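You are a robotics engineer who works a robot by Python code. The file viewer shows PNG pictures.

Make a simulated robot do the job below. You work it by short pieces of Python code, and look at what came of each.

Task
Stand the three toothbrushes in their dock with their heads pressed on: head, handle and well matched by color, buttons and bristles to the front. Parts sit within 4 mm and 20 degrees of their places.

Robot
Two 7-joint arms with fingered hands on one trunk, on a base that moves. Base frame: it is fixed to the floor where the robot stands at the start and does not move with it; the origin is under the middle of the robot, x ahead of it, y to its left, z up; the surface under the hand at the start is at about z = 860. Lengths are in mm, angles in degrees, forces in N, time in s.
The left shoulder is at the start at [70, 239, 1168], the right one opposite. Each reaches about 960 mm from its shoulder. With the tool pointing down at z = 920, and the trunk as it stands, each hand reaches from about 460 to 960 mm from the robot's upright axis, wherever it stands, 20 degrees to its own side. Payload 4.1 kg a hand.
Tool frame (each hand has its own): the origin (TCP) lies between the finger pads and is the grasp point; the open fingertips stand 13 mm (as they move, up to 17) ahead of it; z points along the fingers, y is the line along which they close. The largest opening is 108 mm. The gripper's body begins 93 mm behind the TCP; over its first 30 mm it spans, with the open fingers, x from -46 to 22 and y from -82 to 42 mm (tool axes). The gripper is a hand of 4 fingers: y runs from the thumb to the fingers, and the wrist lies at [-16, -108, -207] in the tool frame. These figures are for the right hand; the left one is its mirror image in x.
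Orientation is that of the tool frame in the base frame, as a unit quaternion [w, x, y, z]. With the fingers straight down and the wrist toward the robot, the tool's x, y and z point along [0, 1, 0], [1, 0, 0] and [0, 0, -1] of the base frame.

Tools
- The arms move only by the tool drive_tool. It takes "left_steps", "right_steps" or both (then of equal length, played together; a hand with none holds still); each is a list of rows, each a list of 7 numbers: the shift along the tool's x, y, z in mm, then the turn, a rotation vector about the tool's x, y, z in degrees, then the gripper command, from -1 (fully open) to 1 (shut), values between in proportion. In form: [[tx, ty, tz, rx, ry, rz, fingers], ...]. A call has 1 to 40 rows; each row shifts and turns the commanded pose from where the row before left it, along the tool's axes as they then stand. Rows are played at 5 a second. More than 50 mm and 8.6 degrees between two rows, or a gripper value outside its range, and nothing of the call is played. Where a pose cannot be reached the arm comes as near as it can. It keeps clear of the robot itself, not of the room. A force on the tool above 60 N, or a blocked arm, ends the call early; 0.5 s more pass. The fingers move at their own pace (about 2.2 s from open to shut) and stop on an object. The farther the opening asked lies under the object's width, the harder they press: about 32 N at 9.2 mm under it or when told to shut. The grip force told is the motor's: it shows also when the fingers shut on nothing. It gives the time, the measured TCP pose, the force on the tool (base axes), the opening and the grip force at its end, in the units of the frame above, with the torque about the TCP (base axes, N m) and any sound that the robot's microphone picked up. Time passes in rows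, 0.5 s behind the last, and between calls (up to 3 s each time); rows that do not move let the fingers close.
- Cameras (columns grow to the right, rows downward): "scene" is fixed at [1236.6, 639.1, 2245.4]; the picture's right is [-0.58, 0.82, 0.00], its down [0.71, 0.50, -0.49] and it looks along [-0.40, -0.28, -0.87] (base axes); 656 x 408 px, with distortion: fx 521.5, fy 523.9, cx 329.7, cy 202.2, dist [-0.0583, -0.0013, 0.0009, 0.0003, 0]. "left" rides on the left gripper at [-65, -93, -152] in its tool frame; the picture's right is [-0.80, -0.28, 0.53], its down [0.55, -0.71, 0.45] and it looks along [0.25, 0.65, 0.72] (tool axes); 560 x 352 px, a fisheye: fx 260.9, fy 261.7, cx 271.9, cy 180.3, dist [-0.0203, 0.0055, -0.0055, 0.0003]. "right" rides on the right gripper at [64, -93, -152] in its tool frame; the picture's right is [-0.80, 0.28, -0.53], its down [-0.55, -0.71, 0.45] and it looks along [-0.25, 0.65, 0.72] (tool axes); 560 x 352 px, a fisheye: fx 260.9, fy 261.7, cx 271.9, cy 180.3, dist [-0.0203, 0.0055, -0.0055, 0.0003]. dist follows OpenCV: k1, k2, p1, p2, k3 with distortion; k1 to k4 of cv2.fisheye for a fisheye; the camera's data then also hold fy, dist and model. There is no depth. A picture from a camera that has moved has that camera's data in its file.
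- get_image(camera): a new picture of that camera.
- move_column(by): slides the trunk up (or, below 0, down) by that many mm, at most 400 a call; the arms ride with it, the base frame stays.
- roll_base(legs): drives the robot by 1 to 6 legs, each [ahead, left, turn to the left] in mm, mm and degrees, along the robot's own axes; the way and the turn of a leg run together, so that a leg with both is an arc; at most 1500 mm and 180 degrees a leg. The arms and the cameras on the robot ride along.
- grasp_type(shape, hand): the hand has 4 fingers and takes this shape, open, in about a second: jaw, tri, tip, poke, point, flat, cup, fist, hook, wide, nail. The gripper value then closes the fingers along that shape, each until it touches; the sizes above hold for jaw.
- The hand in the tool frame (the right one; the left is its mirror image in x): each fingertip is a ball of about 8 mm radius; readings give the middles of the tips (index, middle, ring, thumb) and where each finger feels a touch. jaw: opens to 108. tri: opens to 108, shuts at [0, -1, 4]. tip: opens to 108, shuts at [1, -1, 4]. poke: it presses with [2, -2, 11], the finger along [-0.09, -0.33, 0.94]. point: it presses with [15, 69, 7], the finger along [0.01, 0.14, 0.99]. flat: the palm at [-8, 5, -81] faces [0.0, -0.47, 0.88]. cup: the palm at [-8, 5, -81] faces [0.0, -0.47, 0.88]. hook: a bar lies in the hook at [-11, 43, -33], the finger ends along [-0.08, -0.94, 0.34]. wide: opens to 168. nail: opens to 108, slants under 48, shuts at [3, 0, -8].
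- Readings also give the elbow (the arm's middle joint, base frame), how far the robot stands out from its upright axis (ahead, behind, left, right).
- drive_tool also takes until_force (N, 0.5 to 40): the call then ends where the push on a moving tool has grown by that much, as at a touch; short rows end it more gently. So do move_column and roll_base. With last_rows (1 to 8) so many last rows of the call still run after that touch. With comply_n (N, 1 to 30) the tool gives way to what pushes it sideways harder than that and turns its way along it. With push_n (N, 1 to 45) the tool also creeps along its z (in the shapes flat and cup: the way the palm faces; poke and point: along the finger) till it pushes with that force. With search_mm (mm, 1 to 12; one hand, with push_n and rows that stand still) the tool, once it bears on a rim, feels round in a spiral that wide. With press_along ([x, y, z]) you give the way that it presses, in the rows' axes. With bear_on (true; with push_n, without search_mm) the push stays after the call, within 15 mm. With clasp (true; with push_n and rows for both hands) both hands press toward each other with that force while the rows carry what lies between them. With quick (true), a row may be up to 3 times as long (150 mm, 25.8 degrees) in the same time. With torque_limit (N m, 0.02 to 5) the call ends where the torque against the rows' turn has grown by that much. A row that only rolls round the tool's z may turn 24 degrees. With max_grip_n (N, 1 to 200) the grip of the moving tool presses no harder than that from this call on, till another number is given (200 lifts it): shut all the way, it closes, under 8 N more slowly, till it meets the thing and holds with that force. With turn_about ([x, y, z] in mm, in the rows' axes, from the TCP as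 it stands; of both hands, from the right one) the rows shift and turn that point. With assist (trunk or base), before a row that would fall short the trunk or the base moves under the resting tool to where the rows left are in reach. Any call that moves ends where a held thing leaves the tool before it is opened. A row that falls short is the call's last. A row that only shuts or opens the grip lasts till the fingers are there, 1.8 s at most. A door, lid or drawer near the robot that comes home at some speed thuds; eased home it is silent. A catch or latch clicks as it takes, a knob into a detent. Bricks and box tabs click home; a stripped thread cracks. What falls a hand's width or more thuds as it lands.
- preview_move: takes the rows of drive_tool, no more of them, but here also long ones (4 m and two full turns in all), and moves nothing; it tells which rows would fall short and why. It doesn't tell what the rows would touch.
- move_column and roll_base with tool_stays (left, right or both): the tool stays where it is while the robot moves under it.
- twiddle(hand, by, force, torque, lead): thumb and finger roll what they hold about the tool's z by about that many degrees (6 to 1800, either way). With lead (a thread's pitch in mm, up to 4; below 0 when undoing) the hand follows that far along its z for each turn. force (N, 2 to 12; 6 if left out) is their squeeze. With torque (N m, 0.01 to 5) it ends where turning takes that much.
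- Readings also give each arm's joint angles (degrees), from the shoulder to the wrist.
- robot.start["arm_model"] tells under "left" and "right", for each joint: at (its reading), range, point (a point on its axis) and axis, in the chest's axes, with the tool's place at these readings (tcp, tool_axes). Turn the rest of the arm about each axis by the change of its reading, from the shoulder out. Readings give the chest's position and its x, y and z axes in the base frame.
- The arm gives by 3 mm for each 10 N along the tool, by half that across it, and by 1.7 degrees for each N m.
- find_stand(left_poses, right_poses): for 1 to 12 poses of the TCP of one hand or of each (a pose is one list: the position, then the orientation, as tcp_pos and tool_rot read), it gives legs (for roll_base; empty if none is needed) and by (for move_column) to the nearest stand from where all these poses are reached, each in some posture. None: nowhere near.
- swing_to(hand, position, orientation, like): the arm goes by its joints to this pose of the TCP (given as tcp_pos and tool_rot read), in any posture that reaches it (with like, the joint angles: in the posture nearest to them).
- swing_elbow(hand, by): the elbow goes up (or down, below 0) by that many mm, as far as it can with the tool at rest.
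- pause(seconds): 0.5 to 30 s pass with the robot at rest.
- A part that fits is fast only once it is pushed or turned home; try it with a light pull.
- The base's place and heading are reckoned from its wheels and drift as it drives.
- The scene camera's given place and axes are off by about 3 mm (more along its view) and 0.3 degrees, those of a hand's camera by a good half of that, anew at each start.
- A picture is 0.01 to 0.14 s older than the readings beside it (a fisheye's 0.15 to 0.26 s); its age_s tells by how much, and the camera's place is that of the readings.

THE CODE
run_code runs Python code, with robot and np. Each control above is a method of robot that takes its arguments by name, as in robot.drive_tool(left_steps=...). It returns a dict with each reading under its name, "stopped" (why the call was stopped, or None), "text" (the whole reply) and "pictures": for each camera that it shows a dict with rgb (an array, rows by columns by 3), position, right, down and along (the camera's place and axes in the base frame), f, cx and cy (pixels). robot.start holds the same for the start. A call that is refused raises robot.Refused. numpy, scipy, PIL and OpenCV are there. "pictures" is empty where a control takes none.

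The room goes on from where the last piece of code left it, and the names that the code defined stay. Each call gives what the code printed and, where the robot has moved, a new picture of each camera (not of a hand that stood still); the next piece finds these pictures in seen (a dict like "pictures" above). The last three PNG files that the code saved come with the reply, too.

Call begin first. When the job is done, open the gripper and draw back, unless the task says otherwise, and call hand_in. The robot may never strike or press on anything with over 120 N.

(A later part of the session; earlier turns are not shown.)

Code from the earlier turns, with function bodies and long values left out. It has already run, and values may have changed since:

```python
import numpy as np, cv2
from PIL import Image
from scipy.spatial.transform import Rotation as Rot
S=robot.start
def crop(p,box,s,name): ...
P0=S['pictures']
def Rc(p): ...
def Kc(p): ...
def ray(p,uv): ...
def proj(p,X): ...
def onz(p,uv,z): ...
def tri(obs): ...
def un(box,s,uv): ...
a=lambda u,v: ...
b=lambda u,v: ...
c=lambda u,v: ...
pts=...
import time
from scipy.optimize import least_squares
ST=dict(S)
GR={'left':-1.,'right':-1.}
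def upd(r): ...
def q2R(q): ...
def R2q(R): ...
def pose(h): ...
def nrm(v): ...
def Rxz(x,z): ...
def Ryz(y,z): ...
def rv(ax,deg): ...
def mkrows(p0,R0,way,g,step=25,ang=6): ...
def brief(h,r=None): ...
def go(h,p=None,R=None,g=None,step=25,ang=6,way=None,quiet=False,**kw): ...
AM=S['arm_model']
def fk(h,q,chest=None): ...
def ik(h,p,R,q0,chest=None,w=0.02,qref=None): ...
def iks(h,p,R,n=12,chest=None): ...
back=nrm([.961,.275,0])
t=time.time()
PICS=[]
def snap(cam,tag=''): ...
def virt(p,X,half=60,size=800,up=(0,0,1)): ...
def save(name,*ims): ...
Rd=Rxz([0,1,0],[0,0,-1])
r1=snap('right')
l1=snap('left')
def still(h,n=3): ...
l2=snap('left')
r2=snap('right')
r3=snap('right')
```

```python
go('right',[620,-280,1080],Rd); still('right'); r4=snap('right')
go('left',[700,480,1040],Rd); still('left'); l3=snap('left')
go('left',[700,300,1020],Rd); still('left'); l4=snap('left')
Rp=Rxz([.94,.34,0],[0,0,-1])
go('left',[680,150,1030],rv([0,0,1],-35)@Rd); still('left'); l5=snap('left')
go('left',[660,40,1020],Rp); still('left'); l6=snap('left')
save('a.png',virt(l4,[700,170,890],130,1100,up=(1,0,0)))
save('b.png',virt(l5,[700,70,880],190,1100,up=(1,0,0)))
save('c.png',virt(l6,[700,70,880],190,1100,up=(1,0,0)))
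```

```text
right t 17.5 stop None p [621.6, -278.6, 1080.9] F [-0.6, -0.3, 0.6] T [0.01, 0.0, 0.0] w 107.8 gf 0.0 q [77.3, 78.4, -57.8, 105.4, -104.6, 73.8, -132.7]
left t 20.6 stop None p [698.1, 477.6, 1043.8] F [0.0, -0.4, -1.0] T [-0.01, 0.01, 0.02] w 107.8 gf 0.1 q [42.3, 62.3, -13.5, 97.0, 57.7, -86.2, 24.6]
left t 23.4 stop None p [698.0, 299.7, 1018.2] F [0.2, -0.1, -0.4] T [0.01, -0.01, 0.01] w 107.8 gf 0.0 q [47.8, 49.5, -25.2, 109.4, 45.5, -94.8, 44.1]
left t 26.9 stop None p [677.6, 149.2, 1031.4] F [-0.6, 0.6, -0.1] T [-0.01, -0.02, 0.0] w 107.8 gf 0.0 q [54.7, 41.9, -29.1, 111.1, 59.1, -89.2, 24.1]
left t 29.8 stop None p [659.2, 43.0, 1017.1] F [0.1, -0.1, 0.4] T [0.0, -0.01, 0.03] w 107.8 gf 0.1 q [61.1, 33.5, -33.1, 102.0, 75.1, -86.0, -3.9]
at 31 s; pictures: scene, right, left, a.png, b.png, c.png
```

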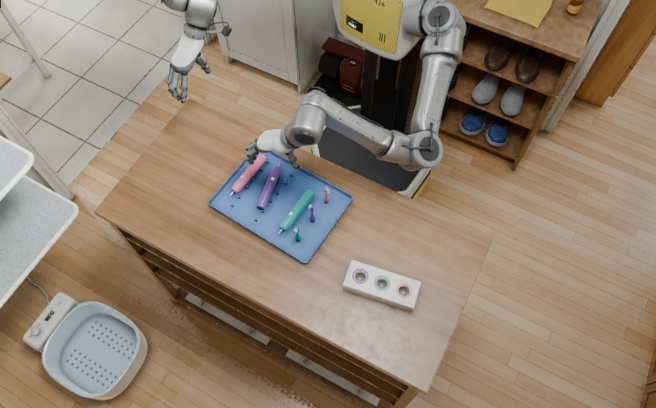

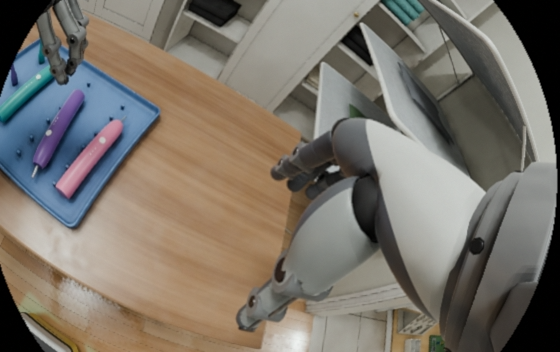

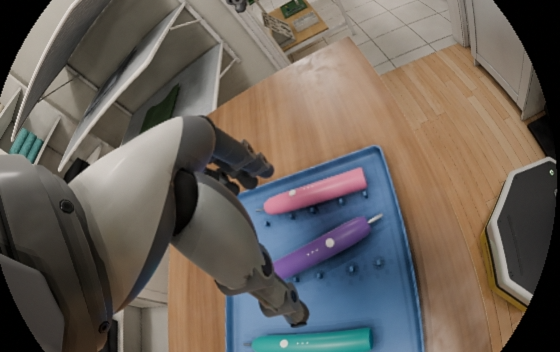

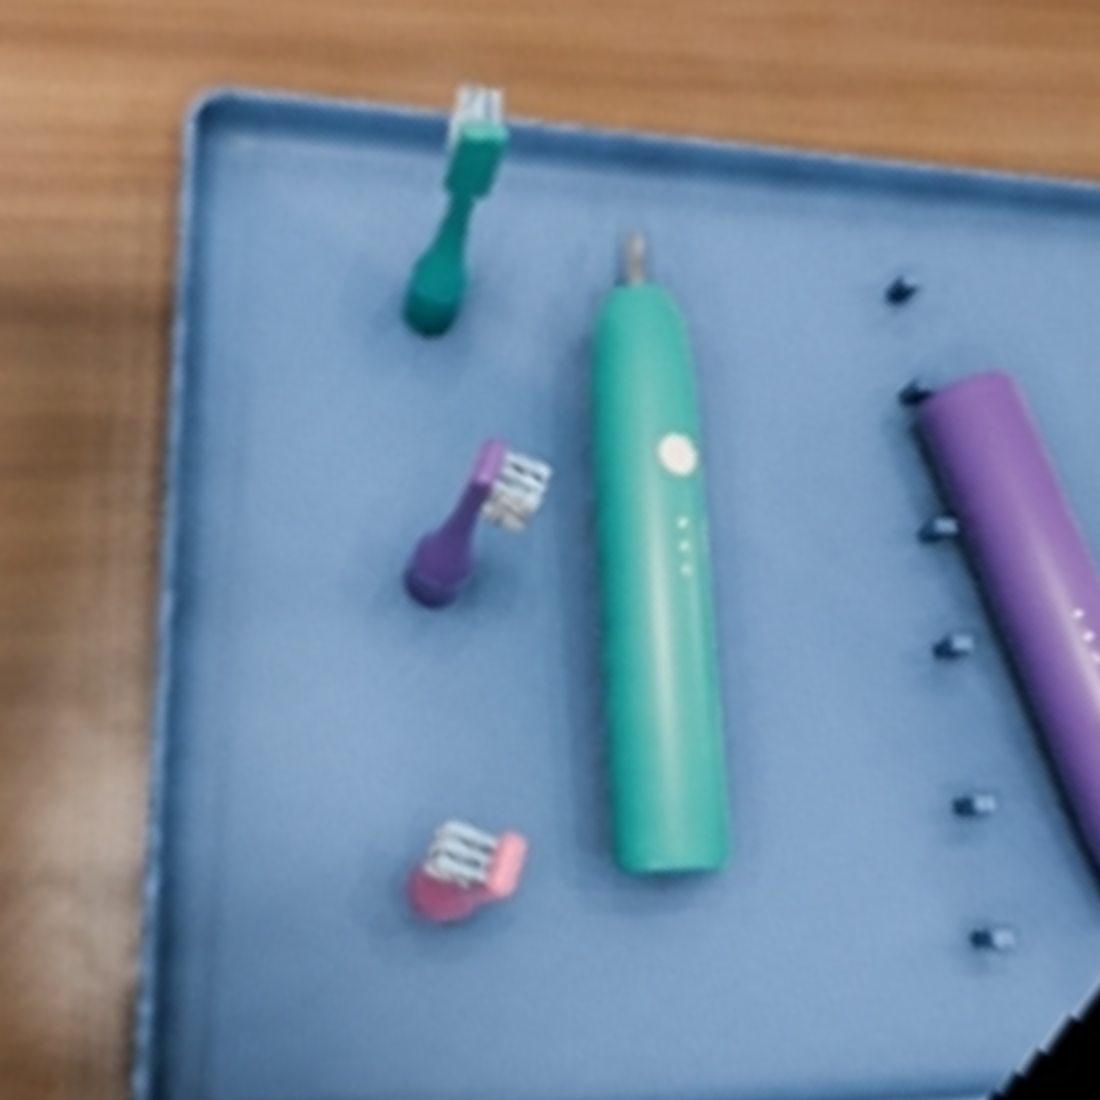

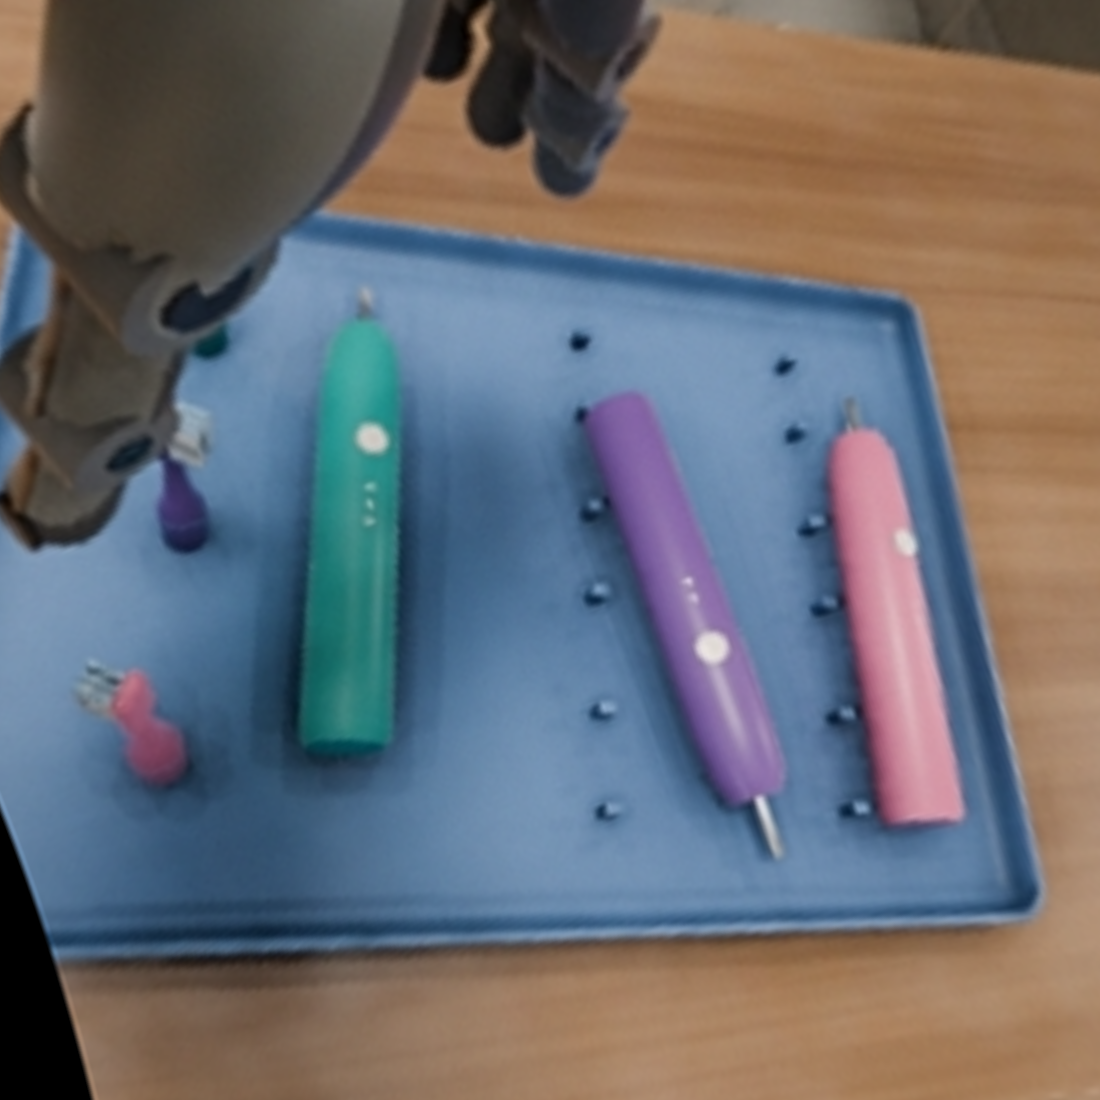

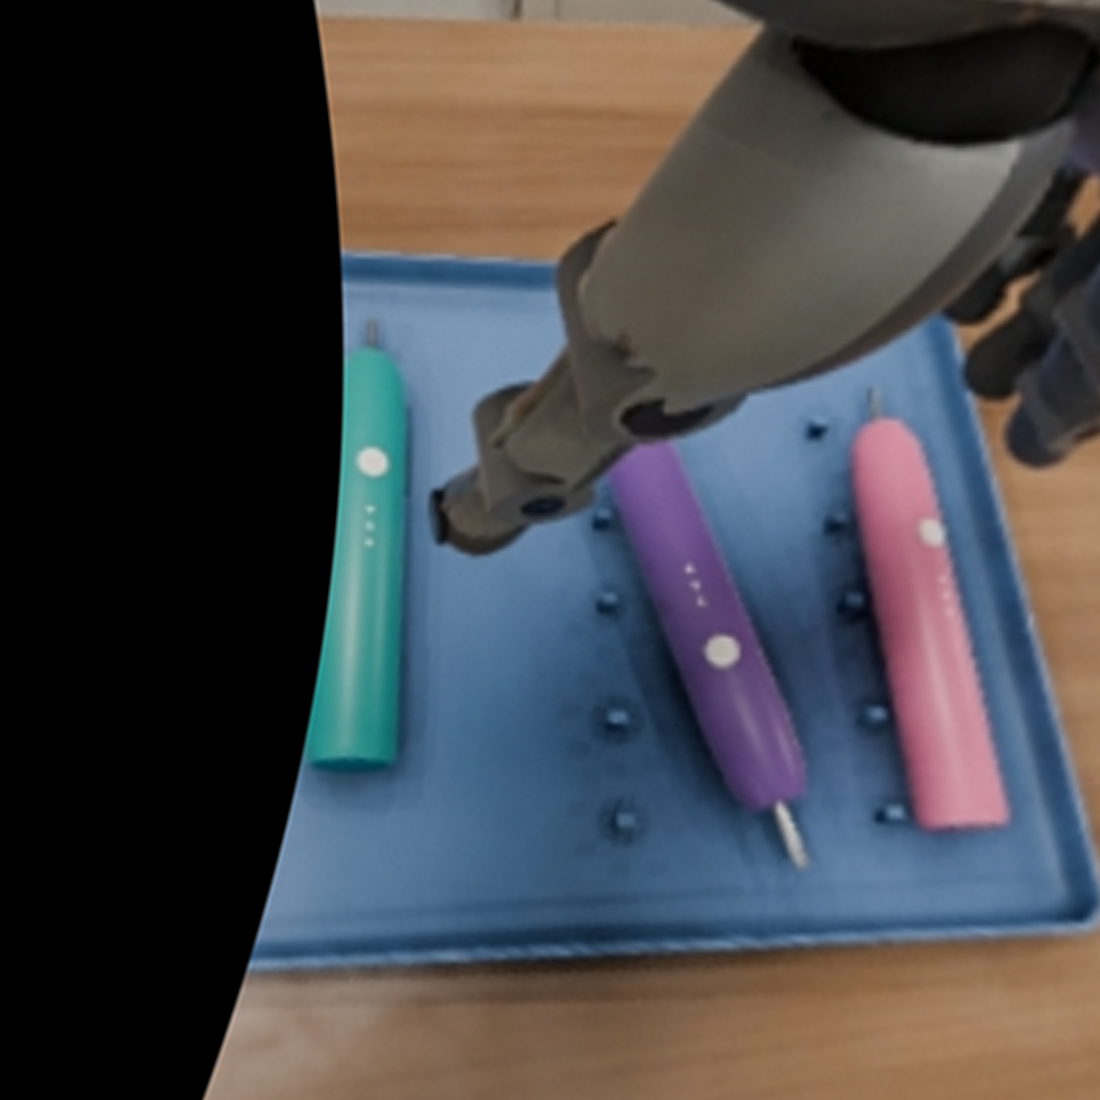

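```python
for k in ['left','right','scene']:
    P0[k]['cam']=k
allp=[P0['left'],P0['right'],P0['scene']]+PICS
def ortho(p,c,half,res=0.25,ex=(1,0,0),ey=(0,1,0)):
    g=np.arange(-half,half+1e-6,res); U,V=np.meshgrid(g,g)
    Q=np.array(c)+U[...,None]*np.array(ex,float)+V[...,None]*np.array(ey,float)
    m=proj(p,Q.reshape(-1,3)).reshape(*U.shape,2).astype(np.float32)
    return cv2.remap(np.asarray(p['rgb']).astype(np.float32),m[...,0],m[...,1],cv2.INTER_CUBIC),U,V
from scipy import ndimage as ndi
def inview(p,X,m=6):
    uv=proj(p,X); H,W=p['rgb'].shape[:2]
    if not(m<uv[0]<W-m and m<uv[1]<H-m): return False
    if p['model']=='fisheye' and np.hypot(uv[0]-p['cx'],uv[1]-p['cy'])>265: return False
    return (np.array(X)-p['position'])@p['along']>0
def det_btn(p,X):
    if not inview(p,X): return None
    im,U,V=ortho(p,X,11); m=im.min(2); sat=im.max(2)-m
    sc=m-sat
    hi=np.percentile(sc,97); lo=np.percentile(sc,60)
    lab,n=ndi.label(ndi.binary_opening(sc>(hi+lo)/2,iterations=6))
    if n==0: return None
    best=max(range(1,n+1),key=lambda i:(lab==i).sum()); M=lab==best
    d=2*np.sqrt(M.sum()*.0625/np.pi)
    if not 8<d<13: return None
    return proj(p,np.array(X)+[U[M].mean(),V[M].mean(),0]),d,im
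def det_ring(p,X):
    if not inview(p,X,15): return None
    im,U,V=ortho(p,X,28); r=np.hypot(U,V)
    ch=im/ (im.sum(2,keepdims=True)+1); bg=np.median(ch[(r>25)&(r<28)],0); sc=np.linalg.norm(ch-bg,axis=2)
    c=np.zeros(2)
    for it in range(3):
        P=[]
        for a in np.radians(np.arange(0,360,10)):
            rr=np.arange(15,26,.1); x=c[0]+rr*np.cos(a); y=c[1]+rr*np.sin(a)
            v=ndi.map_coordinates(sc,[(y+28)/.25,(x+28)/.25],order=1,mode='nearest'); w=np.clip(v-.5*v.max(),0,None)
            r0=(rr*w).sum()/w.sum(); P.append([c[0]+r0*np.cos(a),c[1]+r0*np.sin(a)])
        P=np.array(P); s=least_squares(lambda t:np.hypot(*(P-t[:2]).T)-t[2],[*c,20],loss='soft_l1',f_scale=.3); c=s.x[:2]
    return proj(p,np.array(X)+[*c,0]),s.x[2],im
X0={k:tri(pts[k])[0] for k in ['wellP','wellG','wellK','btnP','btnG','btnK']}
OBS=[];tiles=[]
for i,p in enumerate(allp):
    for k,X in X0.items():
        d=(det_btn if k[0]=='b' else det_ring)(p,X)
        if d is not None:
            OBS.append((i,k,d[0])); t=cv2.resize(np.clip(d[2],0,255).astype(np.uint8),(110,110)); cv2.putText(t,f'{i}{k} {d[1]:.1f}',(0,12),0,.4,(0,0,0)); tiles.append(t)
while len(tiles)%10: tiles.append(np.zeros((110,110,3),np.uint8))
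save('a.png',np.vstack([np.hstack(tiles[i:i+10]) for i in range(0,len(tiles),10)]))
```

```text
at 31 s; pictures: a.png
```

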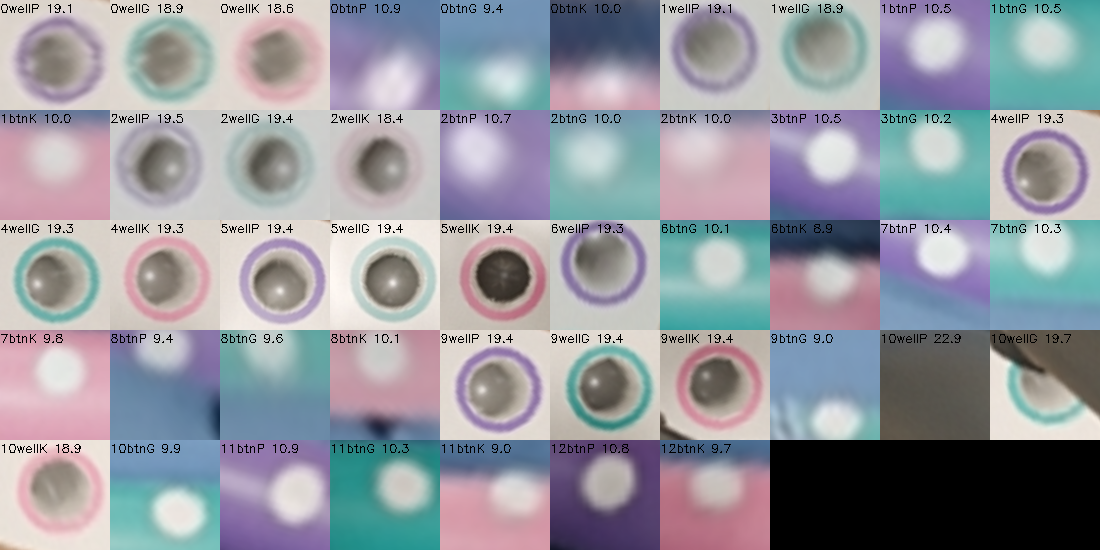

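```python
CAL={k:np.zeros(7) for k in ['left','right','scene']}
def cor(p,c=None,extra=None):
    if p.get('cor'): return p
    c=CAL[p['cam']] if c is None else c
    if extra is not None: c=c+np.r_[extra,0]
    R=Rc(p); U_,_,Vt=np.linalg.svd(R); R=U_@Vt
    R2=Rot.from_rotvec(np.radians(c[3:6])).as_matrix().T@R
    q=dict(p); q['position']=p['position']+c[:3]@R; q['right'],q['down'],q['along']=R2
    q['f']=p['f']*(1+c[6]/100); q['fy']=p['fy']*(1+c[6]/100); q['cor']=True
    return q
def bundle(OBS,X0,sp=0.5,sr=0.08):
    keys=list(X0); n=len(allp)
    def unp(x): return {k:x[7*i:7*i+7] for i,k in enumerate(CAL)},{k:x[21+3*i:24+3*i] for i,k in enumerate(keys)},x[21+3*len(keys):].reshape(n,6)
    def f(x,rep=False):
        C,X,E=unp(x); cp=[cor(p,C[p['cam']],E[i]) for i,p in enumerate(allp)]
        r=np.array([proj(cp[i],X[k])-uv for i,k,uv in OBS])
        if rep: return r
        pr=[C[k]/np.array([2,2,2,.25,.25,.25,.4])/(2 if k=='scene' else 1) for k in C]
        return np.r_[r.ravel()/.2,np.ravel(pr),(E/np.array([sp]*3+[sr]*3)).ravel()]
    x0=np.r_[np.ravel([CAL[k] for k in CAL]),np.ravel([X0[k] for k in keys]),np.zeros(6*n)]
    s=least_squares(f,x0,loss='soft_l1',f_scale=2,max_nfev=25); C,X,E=unp(s.x)
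    r=f(s.x,True); print('rms',np.sqrt((r**2).mean()),'worst',[(OBS[j][:2],r[j].round(1).tolist()) for j in np.argsort(-np.abs(r).max(1))[:4]])
    return C,X,E
bad={(10,'wellP'),(10,'wellG'),(9,'btnG')}
for it in range(2):
    OBS=[o for o in OBS if o[:2] not in bad]
    C,X0,E=bundle(OBS,X0); CAL.update(C)
    OBS=[]
    for i,p in enumerate(allp):
        for k,X in X0.items():
            d=(det_btn if k[0]=='b' else det_ring)(cor(p,None,E[i]),X)
            if d is not None: OBS.append((i,k,d[0]))
print(CAL);print(X0);print(E)
```

```text
rms 0.06634240350230838 worst [((0, 'btnK'), [-0.1, -0.2]), ((7, 'btnK'), [0.1, 0.2]), ((8, 'btnK'), [0.0, -0.1]), ((5, 'wellK'), [0.0, -0.1])]
rms 0.06211970265163706 worst [((0, 'btnK'), [-0.1, -0.2]), ((7, 'btnK'), [0.1, 0.2]), ((0, 'btnG'), [0.0, 0.2]), ((2, 'btnP'), [-0.1, 0.1])]
{'left': array([ 1.148,  1.019, -1.98 , -0.289,  0.187, -0.055, -0.085]), 'right': array([-1.445, -1.171, -1.434, -0.119, -0.08 , -0.058,  0.167]), 'scene': array([ 0.251,  0.437,  0.494, -0.225, -0.057, -0.173,  0.291])}
{'wellP': array([769.523, 410.608, 898.301]), 'wellG': array([752.277, 470.175, 898.361]), 'wellK': array([735.202, 529.729, 898.148]), 'btnP': array([661.034,  18.106, 889.28 ]), 'btnG': array([723.406, 135.974, 889.978]), 'btnK': array([708.174, -61.872, 890.229])}
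[[ 0.081 -0.075  0.081  0.006  0.003 -0.021]
 [-0.151  0.195  0.29  -0.043  0.018 -0.072]
 [ 0.004  0.007  0.008 -0.006 -0.001 -0.004]
 [-0.116  0.094 -0.18  -0.019 -0.022  0.006]
 [-0.172 -0.263 -0.076  0.033 -0.018 -0.035]
 [-0.105  0.323  0.374 -0.021 -0.032  0.039]
 [-0.04  -0.427 -0.051  0.063 -0.022  0.023]
 [ 0.154  0.114 -0.097 -0.036  0.019  0.03 ]
 [ 0.069 -0.076 -0.038  0.025 -0.002  0.002]
 [-0.014 -0.17  -0.104  0.022  0.001 -0.004]
 [ 0.162 -0.127 -0.388 -0.002  0.032 -0.021]
 [ 0.551  0.328 -0.164 -0.06   0.084  0.005]
 [-0.394  0.065  0.162 -0.007 -0.044  0.032]]
at 31 s; pictures: none, as the robot has not moved
```

```python
CP=[cor(p,None,E[i]) for i,p in enumerate(allp)]
def strip(p,A,d,s0,s1,half,res=.2):
    d=nrm(d); n=nrm(np.cross(d,np.array(A)+d*(s0+s1)/2-p['position']))
    s=np.arange(s0,s1+1e-6,res); t=np.arange(-half,half+1e-6,res)
    Q=np.array(A)+s[None,:,None]*d+t[:,None,None]*n
    m=proj(p,Q.reshape(-1,3)).reshape(len(t),len(s),2).astype(np.float32)
    return cv2.remap(np.asarray(p['rgb']).astype(np.float32),m[...,0],m[...,1],cv2.INTER_CUBIC),s,t,n
def stripim(p,A,d,s0,s1,half,res=.2,prof=None,lab=''):
    im,s,t,n=strip(p,A,d,s0,s1,half,res); im=np.clip(im,0,255).astype(np.uint8).copy()
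    for v in range(int(np.ceil(s0/10))*10,int(s1)+1,10):
        x=int((v-s0)/res); cv2.line(im,(x,0),(x,10),(255,255,0),1); cv2.putText(im,str(v),(x+2,20),0,.35,(255,255,0)); cv2.circle(im,(x,int(half/res)),1,(255,0,0),-1)
    if prof is not None:
        for sg in (1,-1):
            cv2.polylines(im,[np.array([[(a-s0)/res,(half+sg*b)/res] for a,b in prof]).round().astype(np.int32)],False,(255,255,0),1)
    cv2.putText(im,lab,(2,im.shape[0]-4),0,.45,(255,255,255)); return im
def edge1(im,t,t0,w=3.5,res=.2):
    # colour edge near t0 in a column profile im[len(t),3]; returns position
    ch=np.log(np.clip(im,5,None)); ch=ch-ch.mean(1,keepdims=True)*.85
    g=np.linalg.norm(ndi.gaussian_filter1d(ch,.3/res,axis=0,order=1),axis=1)
    m=np.abs(t-t0)<w; gg=g[m]; ww=np.clip(gg-.5*gg.max(),0,None); return (t[m]*ww).sum()/ww.sum()
def fitaxis(ps,A,d,stations,r,w=3.5,iters=3,verbose=True,prior=None):
    A=np.array(A,float); d=nrm(d); rr=np.broadcast_to(r,(len(stations),))
    for it in range(iters):
        u=nrm(np.cross(d,[.3,.5,.8])); v=np.cross(d,u); M=[];y=[];W=[]
        for p in ps:
            im,s,t,n=strip(p,A,d,min(stations)-4,max(stations)+4,max(rr)+w+3); D=np.linalg.norm(A-p['position'])
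            for st,r_ in zip(stations,rr):
                col=im[:,np.abs(s-st)<2.5].mean(1); a,b=edge1(col,t,-r_,w),edge1(col,t,r_,w)
                M.append(np.array([n@u,n@v,st*(n@u),st*(n@v)])); y.append((a+b)/2); W.append(b-a)
        M=np.array(M);y=np.array(y)
        x=least_squares(lambda x:np.r_[M@x-y,.02*x[:2],.5*x[2:]],np.zeros(4),loss='soft_l1',f_scale=.2).x
        A=A+x[0]*u+x[1]*v; d=nrm(d+x[2]*u+x[3]*v)
    if verbose: print('A',A,'d',d,'res',(M@x-y).reshape(len(ps),-1).mean(1).round(2),'sd',np.std(M@x-y).round(2),'width',np.median(np.reshape(W,(len(ps),-1)),0).round(1))
    return A,d
H={}
for k,ids,dd in [('P',[1,3,7,11,12],[-.94,-.35,0]),('G',[1,3,6,7,10,11],[1,.1,0]),('K',[1,7,8,11,12],[1,.1,0])]:
    A=X0['btn'+k]-[0,0,14]
    H[k]=fitaxis([CP[i] for i in ids],A,dd,[-85,-70,-55,-40,-25,-10,5],14,w=5)
    print(k,'btn rel',X0['btn'+k]-H[k][0])
save('a.png',np.vstack([stripim(CP[i],*H[k],-115,85,22,res=.17,lab=k+str(i)) for k,i in [('P',7),('P',12),('G',6),('G',10),('K',7)]]))
```

```text
A [662.363  14.532 875.063] d [-0.95  -0.313 -0.005] res [ 0.07  0.16 -0.12 -0.23 -0.04] sd 0.27 width [27.1 27.7 27.9 27.8 28.1 28.3 28.7]
P btn rel [-1.33   3.575 14.217]
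A [723.08  138.972 870.346] d [ 0.998  0.047 -0.032] res [ 0.81 -0.08 -0.39 -0.08  0.28 -0.47] sd 0.74 width [28.7 28.2 27.3 27.4 27.2 26.7 26.9]
G btn rel [ 0.326 -2.998 19.633]
A [707.847 -58.648 875.856] d [0.999 0.042 0.004] res [ 0.02  0.02 -0.    0.22 -0.36] sd 0.21 width [29.9 30.2 30.4 30.6 31.1 30.7 30.5]
K btn rel [ 0.328 -3.224 14.373]
at 31 s; pictures: a.png
```

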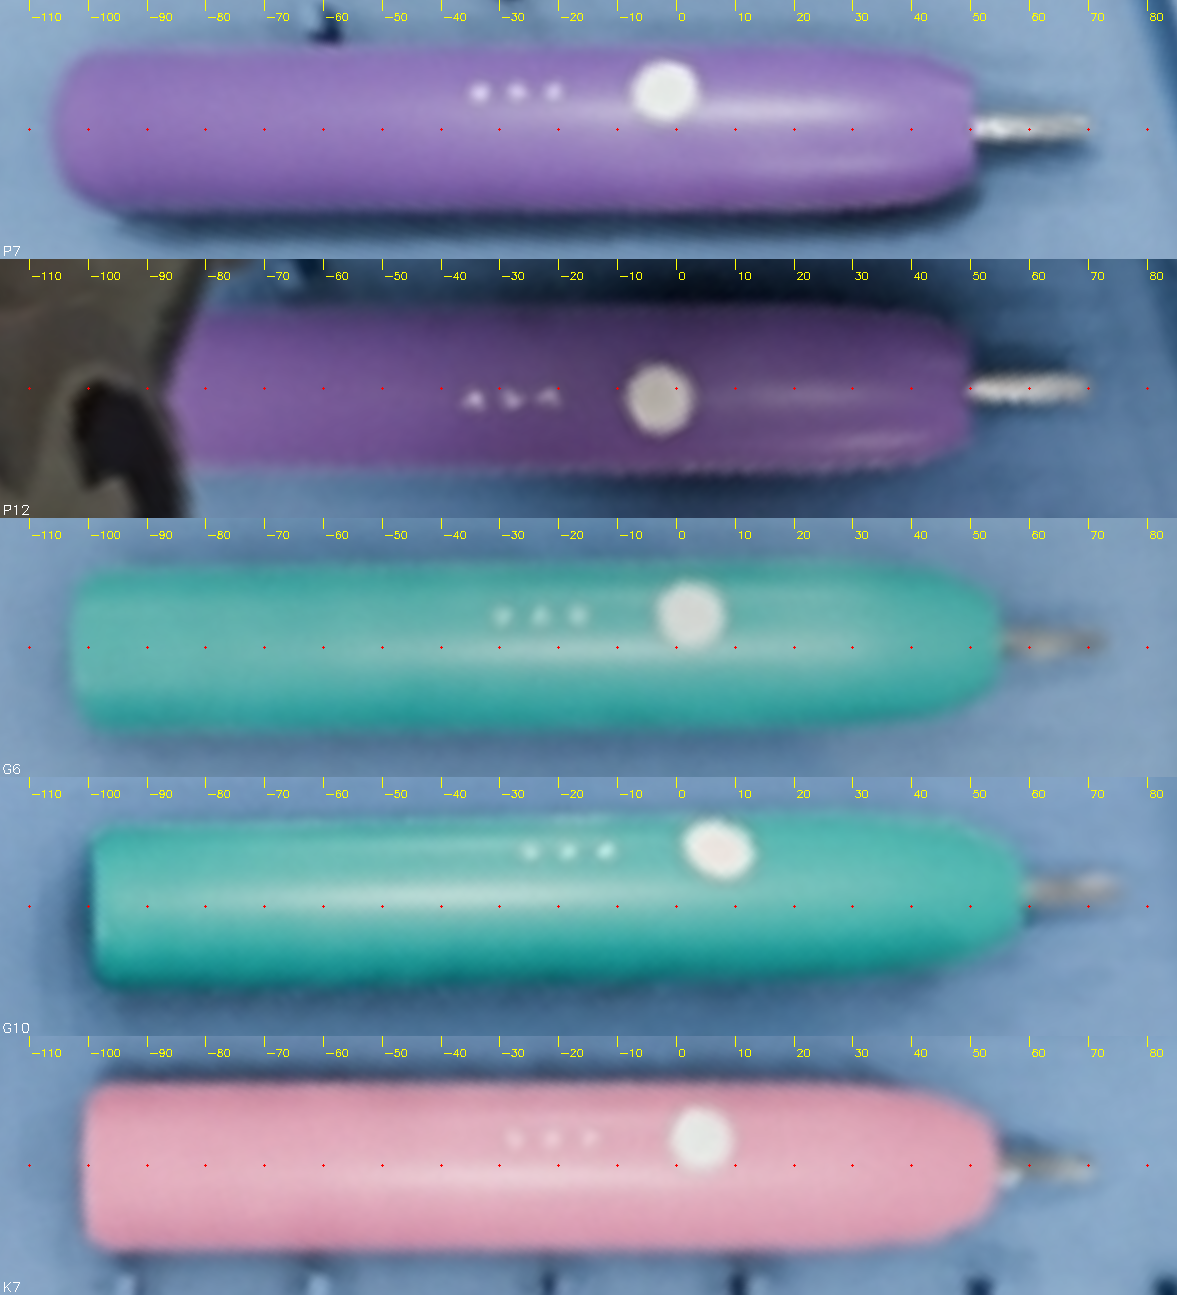

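```python
def g4(w): return float(np.clip(1-2*w/108,-1,1))
def Rz(a): return rv([0,0,1],a)
def Ry(a): return rv([0,1,0],a)
def pv(h,way,g=None):
    p0,R0=pose(h); rows=mkrows(p0,R0,way,GR[h],40,8)
    if len(rows)>40: rows=mkrows(p0,R0,way,GR[h],100,20)
    r=robot.preview_move(**{h+'_steps':rows}); print(r['text'])
go('left',way=[([660,60,1080],Rp),([690,260,1080],Rz(-30)@Rd)],g=g4(44))
RR=Rz(50)@Ry(-30)@Rd
pv('right',[([640,70,1050],RR)])
```

```text
left t 34.1 stop None p [692.9, 258.3, 1080.8] F [0.7, -0.2, -0.9] T [-0.02, 0.02, 0.0] w 42.5 gf 0.1 q [55.5, 52.4, -22.7, 106.2, 67.9, -89.7, 19.1]
every row is in reach
right fingertips at the last pose, as now bent (base frame): [[668.0, 117.0, 1077.0], [683.0, 106.0, 1078.0], [696.0, 93.0, 1081.0], [612.0, 26.0, 1018.0]]
at 34 s; pictures: scene, left
```

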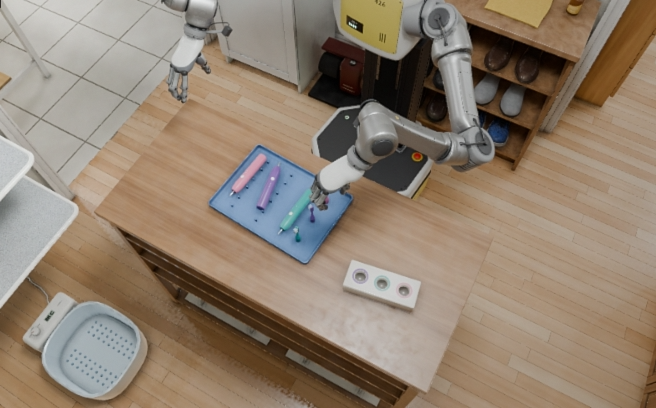

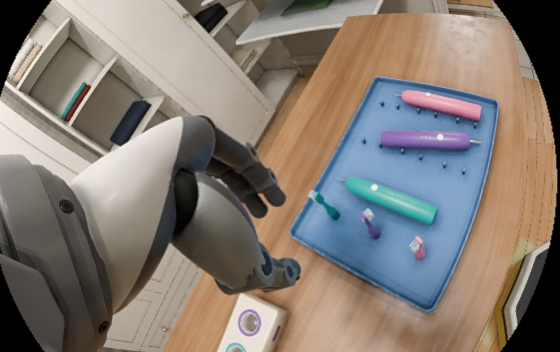

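```python
go('right',[660,60,1060],RR); still('right'); r5=snap('right')
def grid(v,O,ex,ey,rx,ry,st=20):
    im=v['rgb'].copy()
    for a in np.arange(rx[0],rx[1]+1,st):
        for b in np.arange(ry[0],ry[1]+1,st):
            u=proj(v,O+a*ex+b*ey).round().astype(int); cv2.circle(im,tuple(map(int,u)),3 if a==0 or b==0 else 2,(255,0,0) if a==0 or b==0 else (255,255,0),-1)
    return im
pl,Rl=pose('left')
v=virt(cor(r5),pl-40*Rl[:,2],120,1000)
save('a.png',grid(v,pl,Rl[:,1],Rl[:,2],(-80,80),(-120,20)))
save('b.png',virt(cor(r5),[695,192,905],110,1100))
print(ST['left_fingertips'],(cor(r5)['position']-pl)@Rl)
```

```text
right t 37.3 stop None p [659.4, 59.8, 1060.6] F [0.7, 0.3, 0.2] T [-0.03, 0.0, 0.0] w 107.8 gf 0.1 q [74.6, 46.9, -58.7, 99.3, -118.6, 35.6, -152.5]
[[-8.6, 28.9, 3.9], [10.1, 30.7, 4.3], [27.1, 30.3, -0.1], [2.5, -29.9, 3.5]] [-332.392  -19.181  -63.033]
at 38 s; pictures: scene, right, a.png, b.png
```

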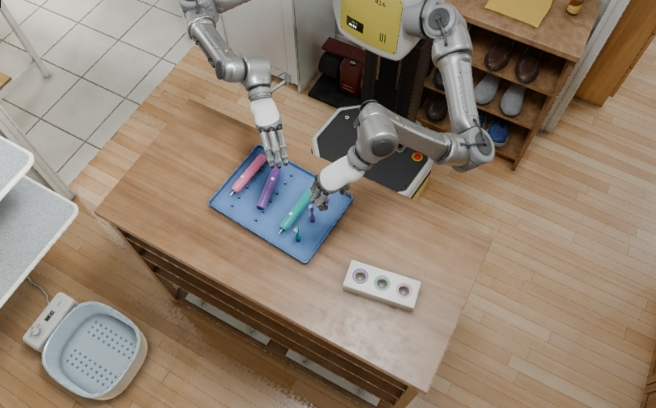

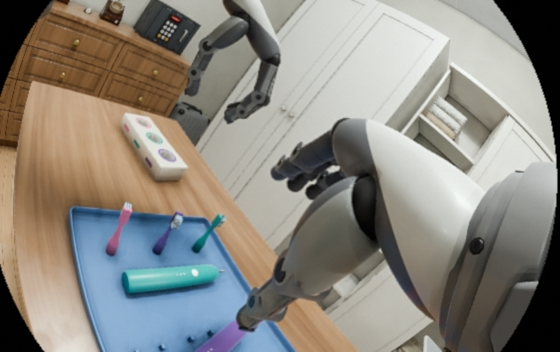

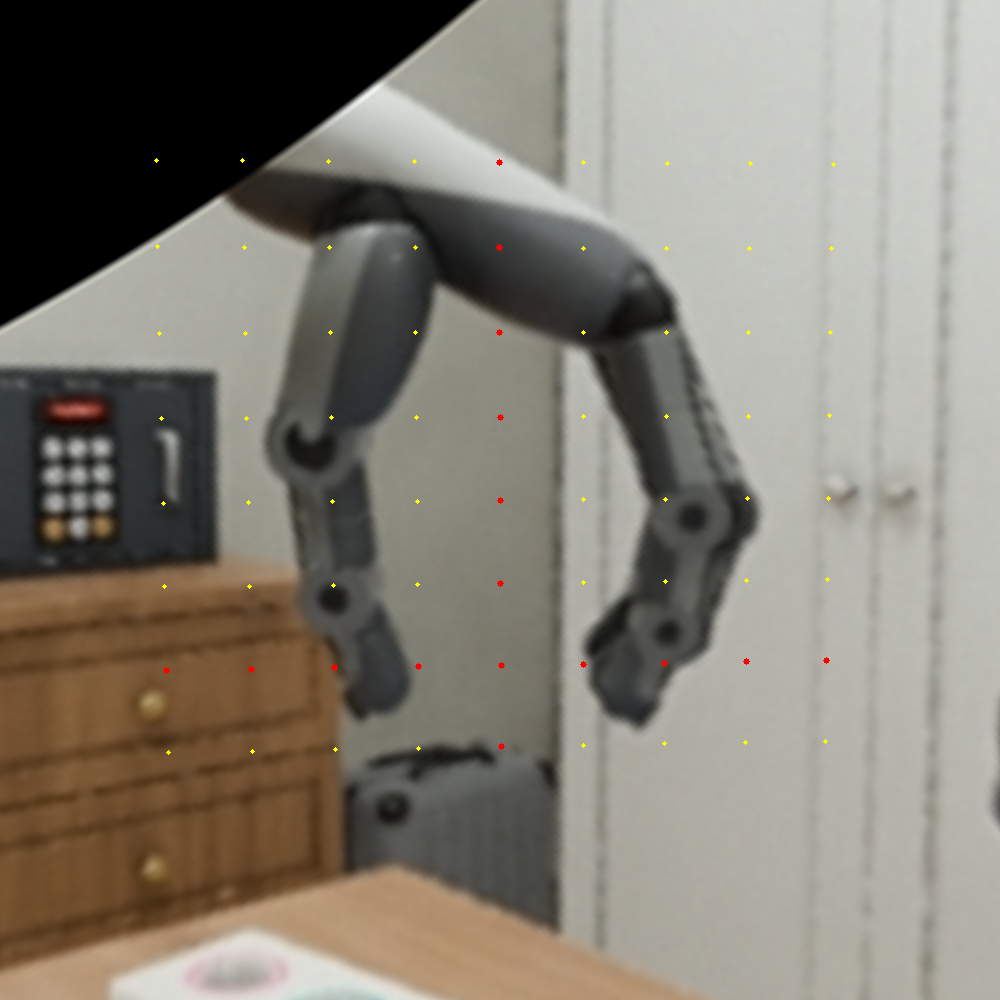

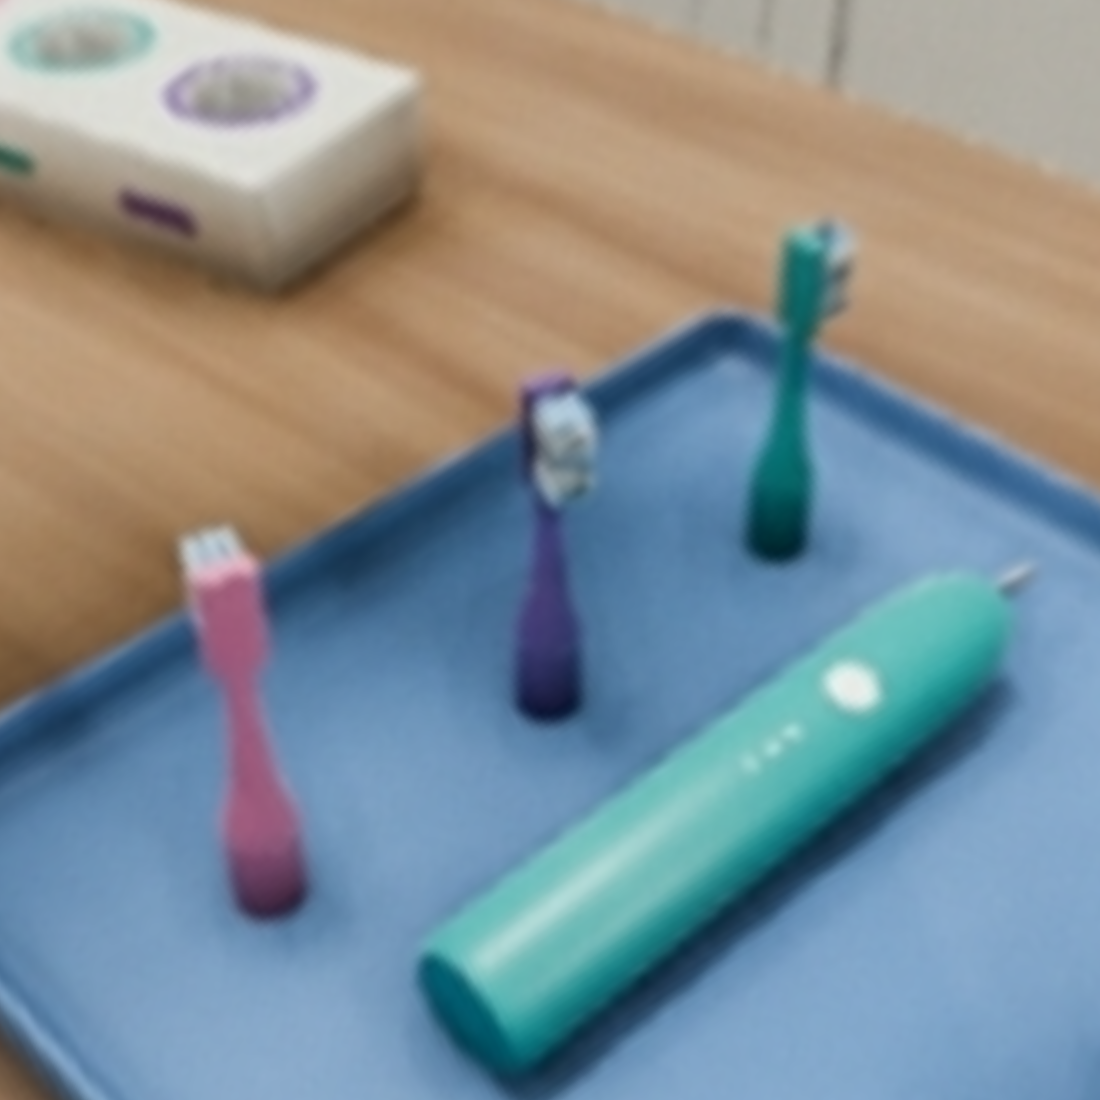

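```python
c5=cor(r5)
H['G']=fitaxis([CP[1],CP[3],CP[6],CP[11],c5],X0['btnG']-[0,-3,14],[1,.07,0],[-85,-70,-55,-40,-25,-10,5],13.8,w=2)
print(X0['btnG']-H['G'][0])
HD={}
for k,xy,ids in [('G',(769.5,196),[1,3,10,9]),('P',(695,192),[1,3,9,0]),('K',(620,188.5),[1,3,9,0])]:
    HD[k]=fitaxis([c5]+[CP[i] for i in ids],[*xy,862],[0,0,1],[10,16,42,48],[7.5,7.5,3.5,3],w=2.5)
save('a.png',np.vstack([stripim(p,HD[k][0],[0,0,1],-12,100,18,res=.11,lab=k) for k,p in [('G',c5),('P',c5),('K',c5),('K',CP[0])]]))
```

```text
A [723.421 138.934 874.779] d [0.999 0.044 0.009] res [-0.17  0.1  -0.1   0.17  0.03] sd 0.26 width [29.  28.6 28.5 28.1 28.1 28.4 28.2]
[-0.015 -2.96  15.199]
A [769.139 196.155 862.001] d [ 0.007 -0.009  1.   ] res [ 0.1  -0.04 -0.07  0.06 -0.03] sd 0.12 width [11.5 11.4  3.7  2.9]
A [694.784 192.649 862.   ] d [-0.007 -0.007  1.   ] res [ 0.1  -0.12  0.01  0.11 -0.1 ] sd 0.2 width [13.1 13.   5.5  4.9]
A [619.503 189.045 862.001] d [-0.001 -0.012  1.   ] res [ 0.34 -0.17  0.    0.15 -0.03] sd 0.2 width [13.6 14.   6.4  6.5]
at 38 s; pictures: a.png
```

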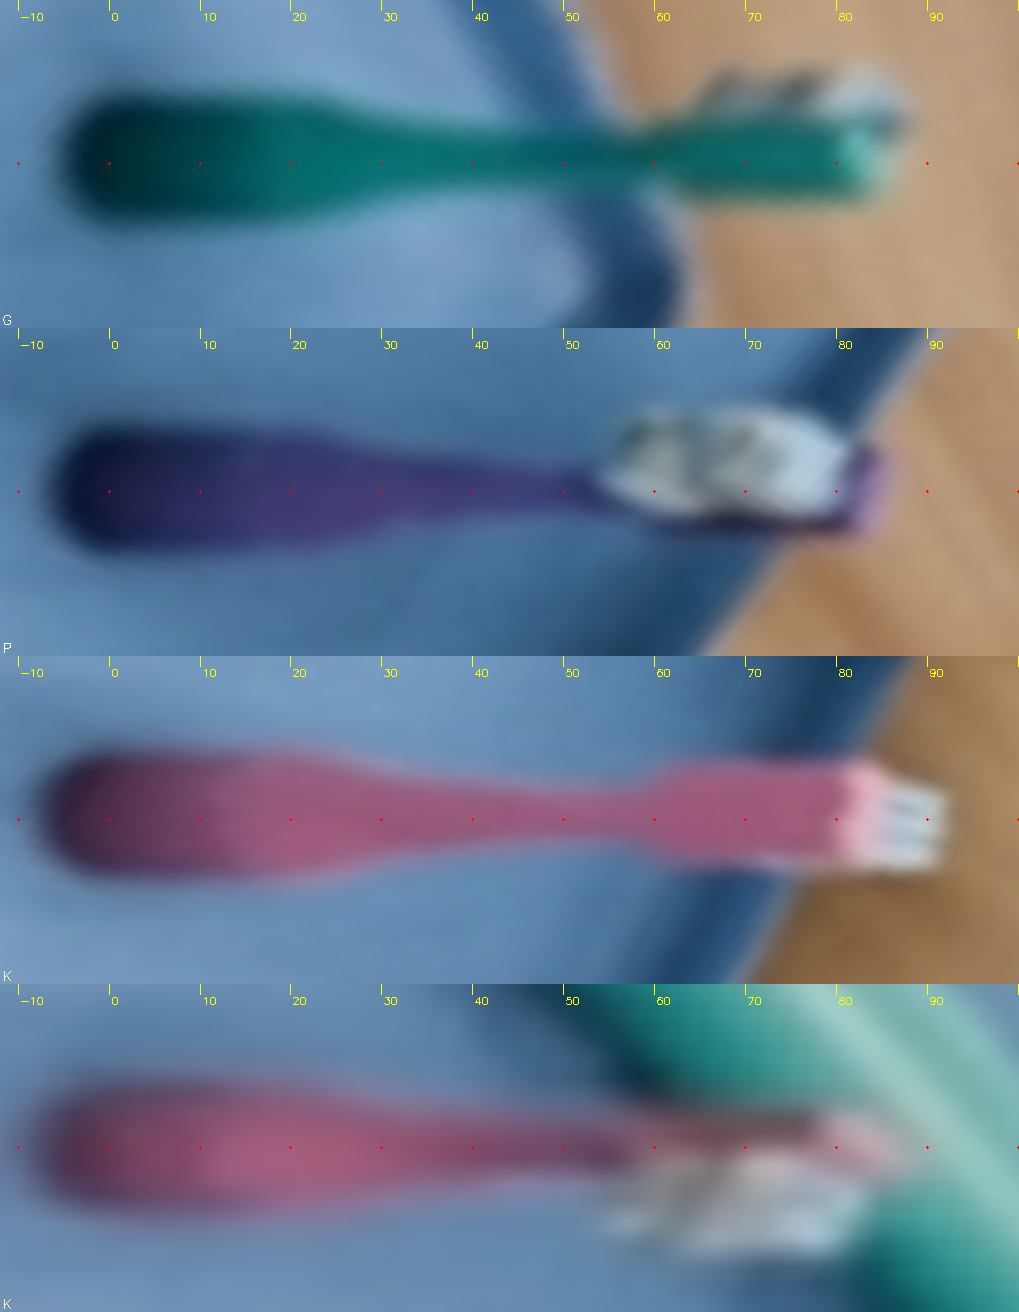

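```python
go('right',[580,-200,1040],Rz(40)@Ry(-20)@Rd)
AP,dP=H['P']; dP=nrm([dP[0],dP[1],0])
RgP=Rxz(-dP,[0,0,-1]); pgP=AP-7*dP; pgP[2]=878
go('left',way=[([670,60,1080],RgP),(pgP+[0,0,110],RgP)],g=g4(44))
W={k:X0['well'+k] for k in 'PGK'}
along=nrm((W['K']-W['P'])*[1,1,0]); back=np.array([along[1],-along[0],0]); print(back,np.degrees(np.arctan2(back[1],back[0])))
RdockP=Rxz([0,0,-1],Rz(-15)@back)
pv('left',[([670,100,1100],RgP),([680,300,1100],Rd),(W['P']+[0,0,170],RdockP),(W['P']+[0,0,60],RdockP)])
def fam(h,p,R,chest=None):
    # solutions for a row of elbow heights
    lo,hi=np.array(AM[h]['range']).T; rng=np.random.default_rng(1); out=[]
    for ez in [850,950,1050,1150,1250]:
        got=[]
        for t in range(5):
            q0=np.array([60,30,-50,80,[-100,100,0,60,-60][t],[70,70,-70,-70,-70][t],rng.uniform(-100,100)])
            def f(q):
                a,b,P=fk(h,q,chest); return np.r_[a-p,200*Rot.from_matrix(b@R.T).as_rotvec(),.3*(P[3,2]-ez)]
            s=least_squares(f,q0,bounds=(lo+1,hi-1),max_nfev=40)
            if np.linalg.norm(s.fun)<4 and not any(np.abs(s.x-o).max()<8 for o in got):
                got.append(s.x); print('  ',ez,np.round(s.x),'m',np.round(np.minimum(s.x-lo,hi-s.x).min()),np.round(fk(h,s.x,chest)[2][3]))
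print('dock');fam('left',W['P']+[0,0,65],RdockP)
```

```text
right t 41.3 stop None p [579.4, -199.5, 1041.3] F [-0.1, -0.5, 0.6] T [-0.01, 0.0, -0.02] w 107.8 gf 0.1 q [62.8, 84.7, -58.5, 116.5, -95.3, 30.9, -167.4]
left t 45.2 stop None p [667.6, 15.2, 985.8] F [0.6, 0.2, -0.3] T [-0.02, 0.0, -0.02] w 42.5 gf 0.1 q [60.7, 30.5, -36.6, 99.0, 72.9, -82.3, -6.5]
[0.961 0.277 0.   ] 16.072709126702378
every row is in reach
left fingertips at the last pose, as now bent (base frame): [[771.0, 440.0, 966.0], [772.0, 441.0, 947.0], [767.0, 441.0, 930.0], [772.0, 381.0, 955.0]]
dock
   850 [ 21.  20.   3. 101. 139.  54. -40.] m 25.0 [243. 361. 850.]
   850 [ 22.  20.  -9.  83. -58. -52. 166.] m 6.0 [250. 350. 850.]
   950 [ 29.  45. -26. 100. 148.  74. -14.] m 16.0 [275. 479. 950.]
   950 [  31.   45.  -45.   87.  -38.  -74. -171.] m 1.0 [281. 475. 950.]
   1050 [ 45.  57. -54.  99. 159.  84.   5.] m 5.0 [ 320.  512. 1050.]
   1050 [  48.   57.  -76.   90.  -23.  -85. -153.] m 19.0 [ 324.  508. 1050.]
   1150 [  71.   59. -112.   93.   -7.  -90. -132.] m 25.0 [ 375.  490. 1150.]
   1250 [  95.   45. -134.   90. -163.   87.   56.] m 1.0 [ 443.  379. 1250.]
at 45 s; pictures: scene, right, left
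```

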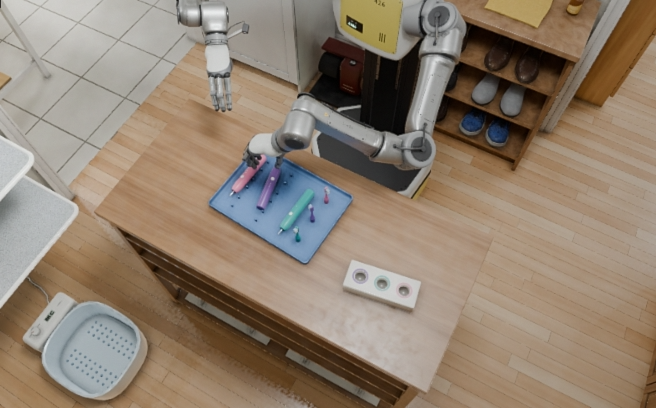

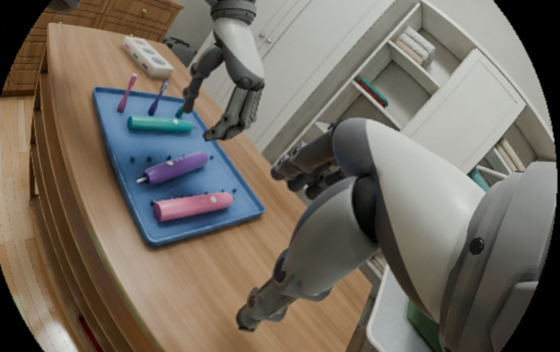

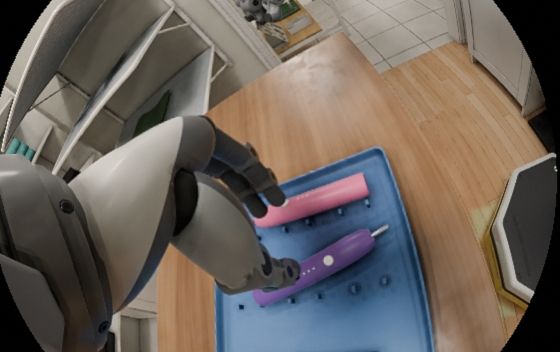

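```python
def err(h,p,R):
    a,b=pose(h); return (np.array(p)-a).round(1),np.degrees(Rot.from_matrix(R@b.T).as_rotvec()).round(2)
def fine(h,p,R,n=3,tol=.5,**kw):
    for i in range(n):
        e,w=err(h,p,R)
        if np.abs(e).max()<tol and np.abs(w).max()<.3: break
        r=go(h,p,R,quiet=True,step=4,**kw); still(h,1)
        if r['stopped']: print('stopped',r['stopped']); break
    print('err',*err(h,p,R))
go('left',pgP+[0,0,35],RgP,step=15); still('left',2); fine('left',pgP+[0,0,35],RgP)
l7=snap('left')
def showhandle(p,A,d,name=None):
    return stripim(cor(p),A,d,-115,85,35,res=.2,prof=[(-101,0),(-101,13.5),(-70,14),(20,14),(40,12.5),(51,8),(51,2),(71,2),(71,0)])
im1=showhandle(l7,*H['P'])
go('left',pgP,RgP,step=5,until_force=4); still('left',2); print(err('left',pgP,RgP))
l8=snap('left'); r6=snap('right')
save('a.png',np.vstack([im1,showhandle(l8,*H['P'])])); save('b.png',virt(cor(r6),pgP,80,900))
```

```text
left t 46.7 stop None p [666.6, 17.2, 912.6] F [0.4, 0.8, -0.3] T [0.01, 0.01, 0.01] w 42.5 gf 0.1 q [55.0, 29.1, -39.6, 97.1, 68.9, -77.1, -10.3]
err [ 0.9  0.2 -0.5] [ 0.38 -0.17  0.03]
left t 51.7 stop None p [670.1, 16.8, 879.6] F [0.0, 0.5, -0.4] T [0.02, -0.01, -0.03] w 42.5 gf 0.0 q [52.7, 28.4, -41.0, 95.2, 67.1, -74.4, -12.8]
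(array([-1.1, -0.2, -1.6]), array([-0.02,  0.11,  0.03]))
at 52 s; pictures: scene, left, a.png, b.png
```

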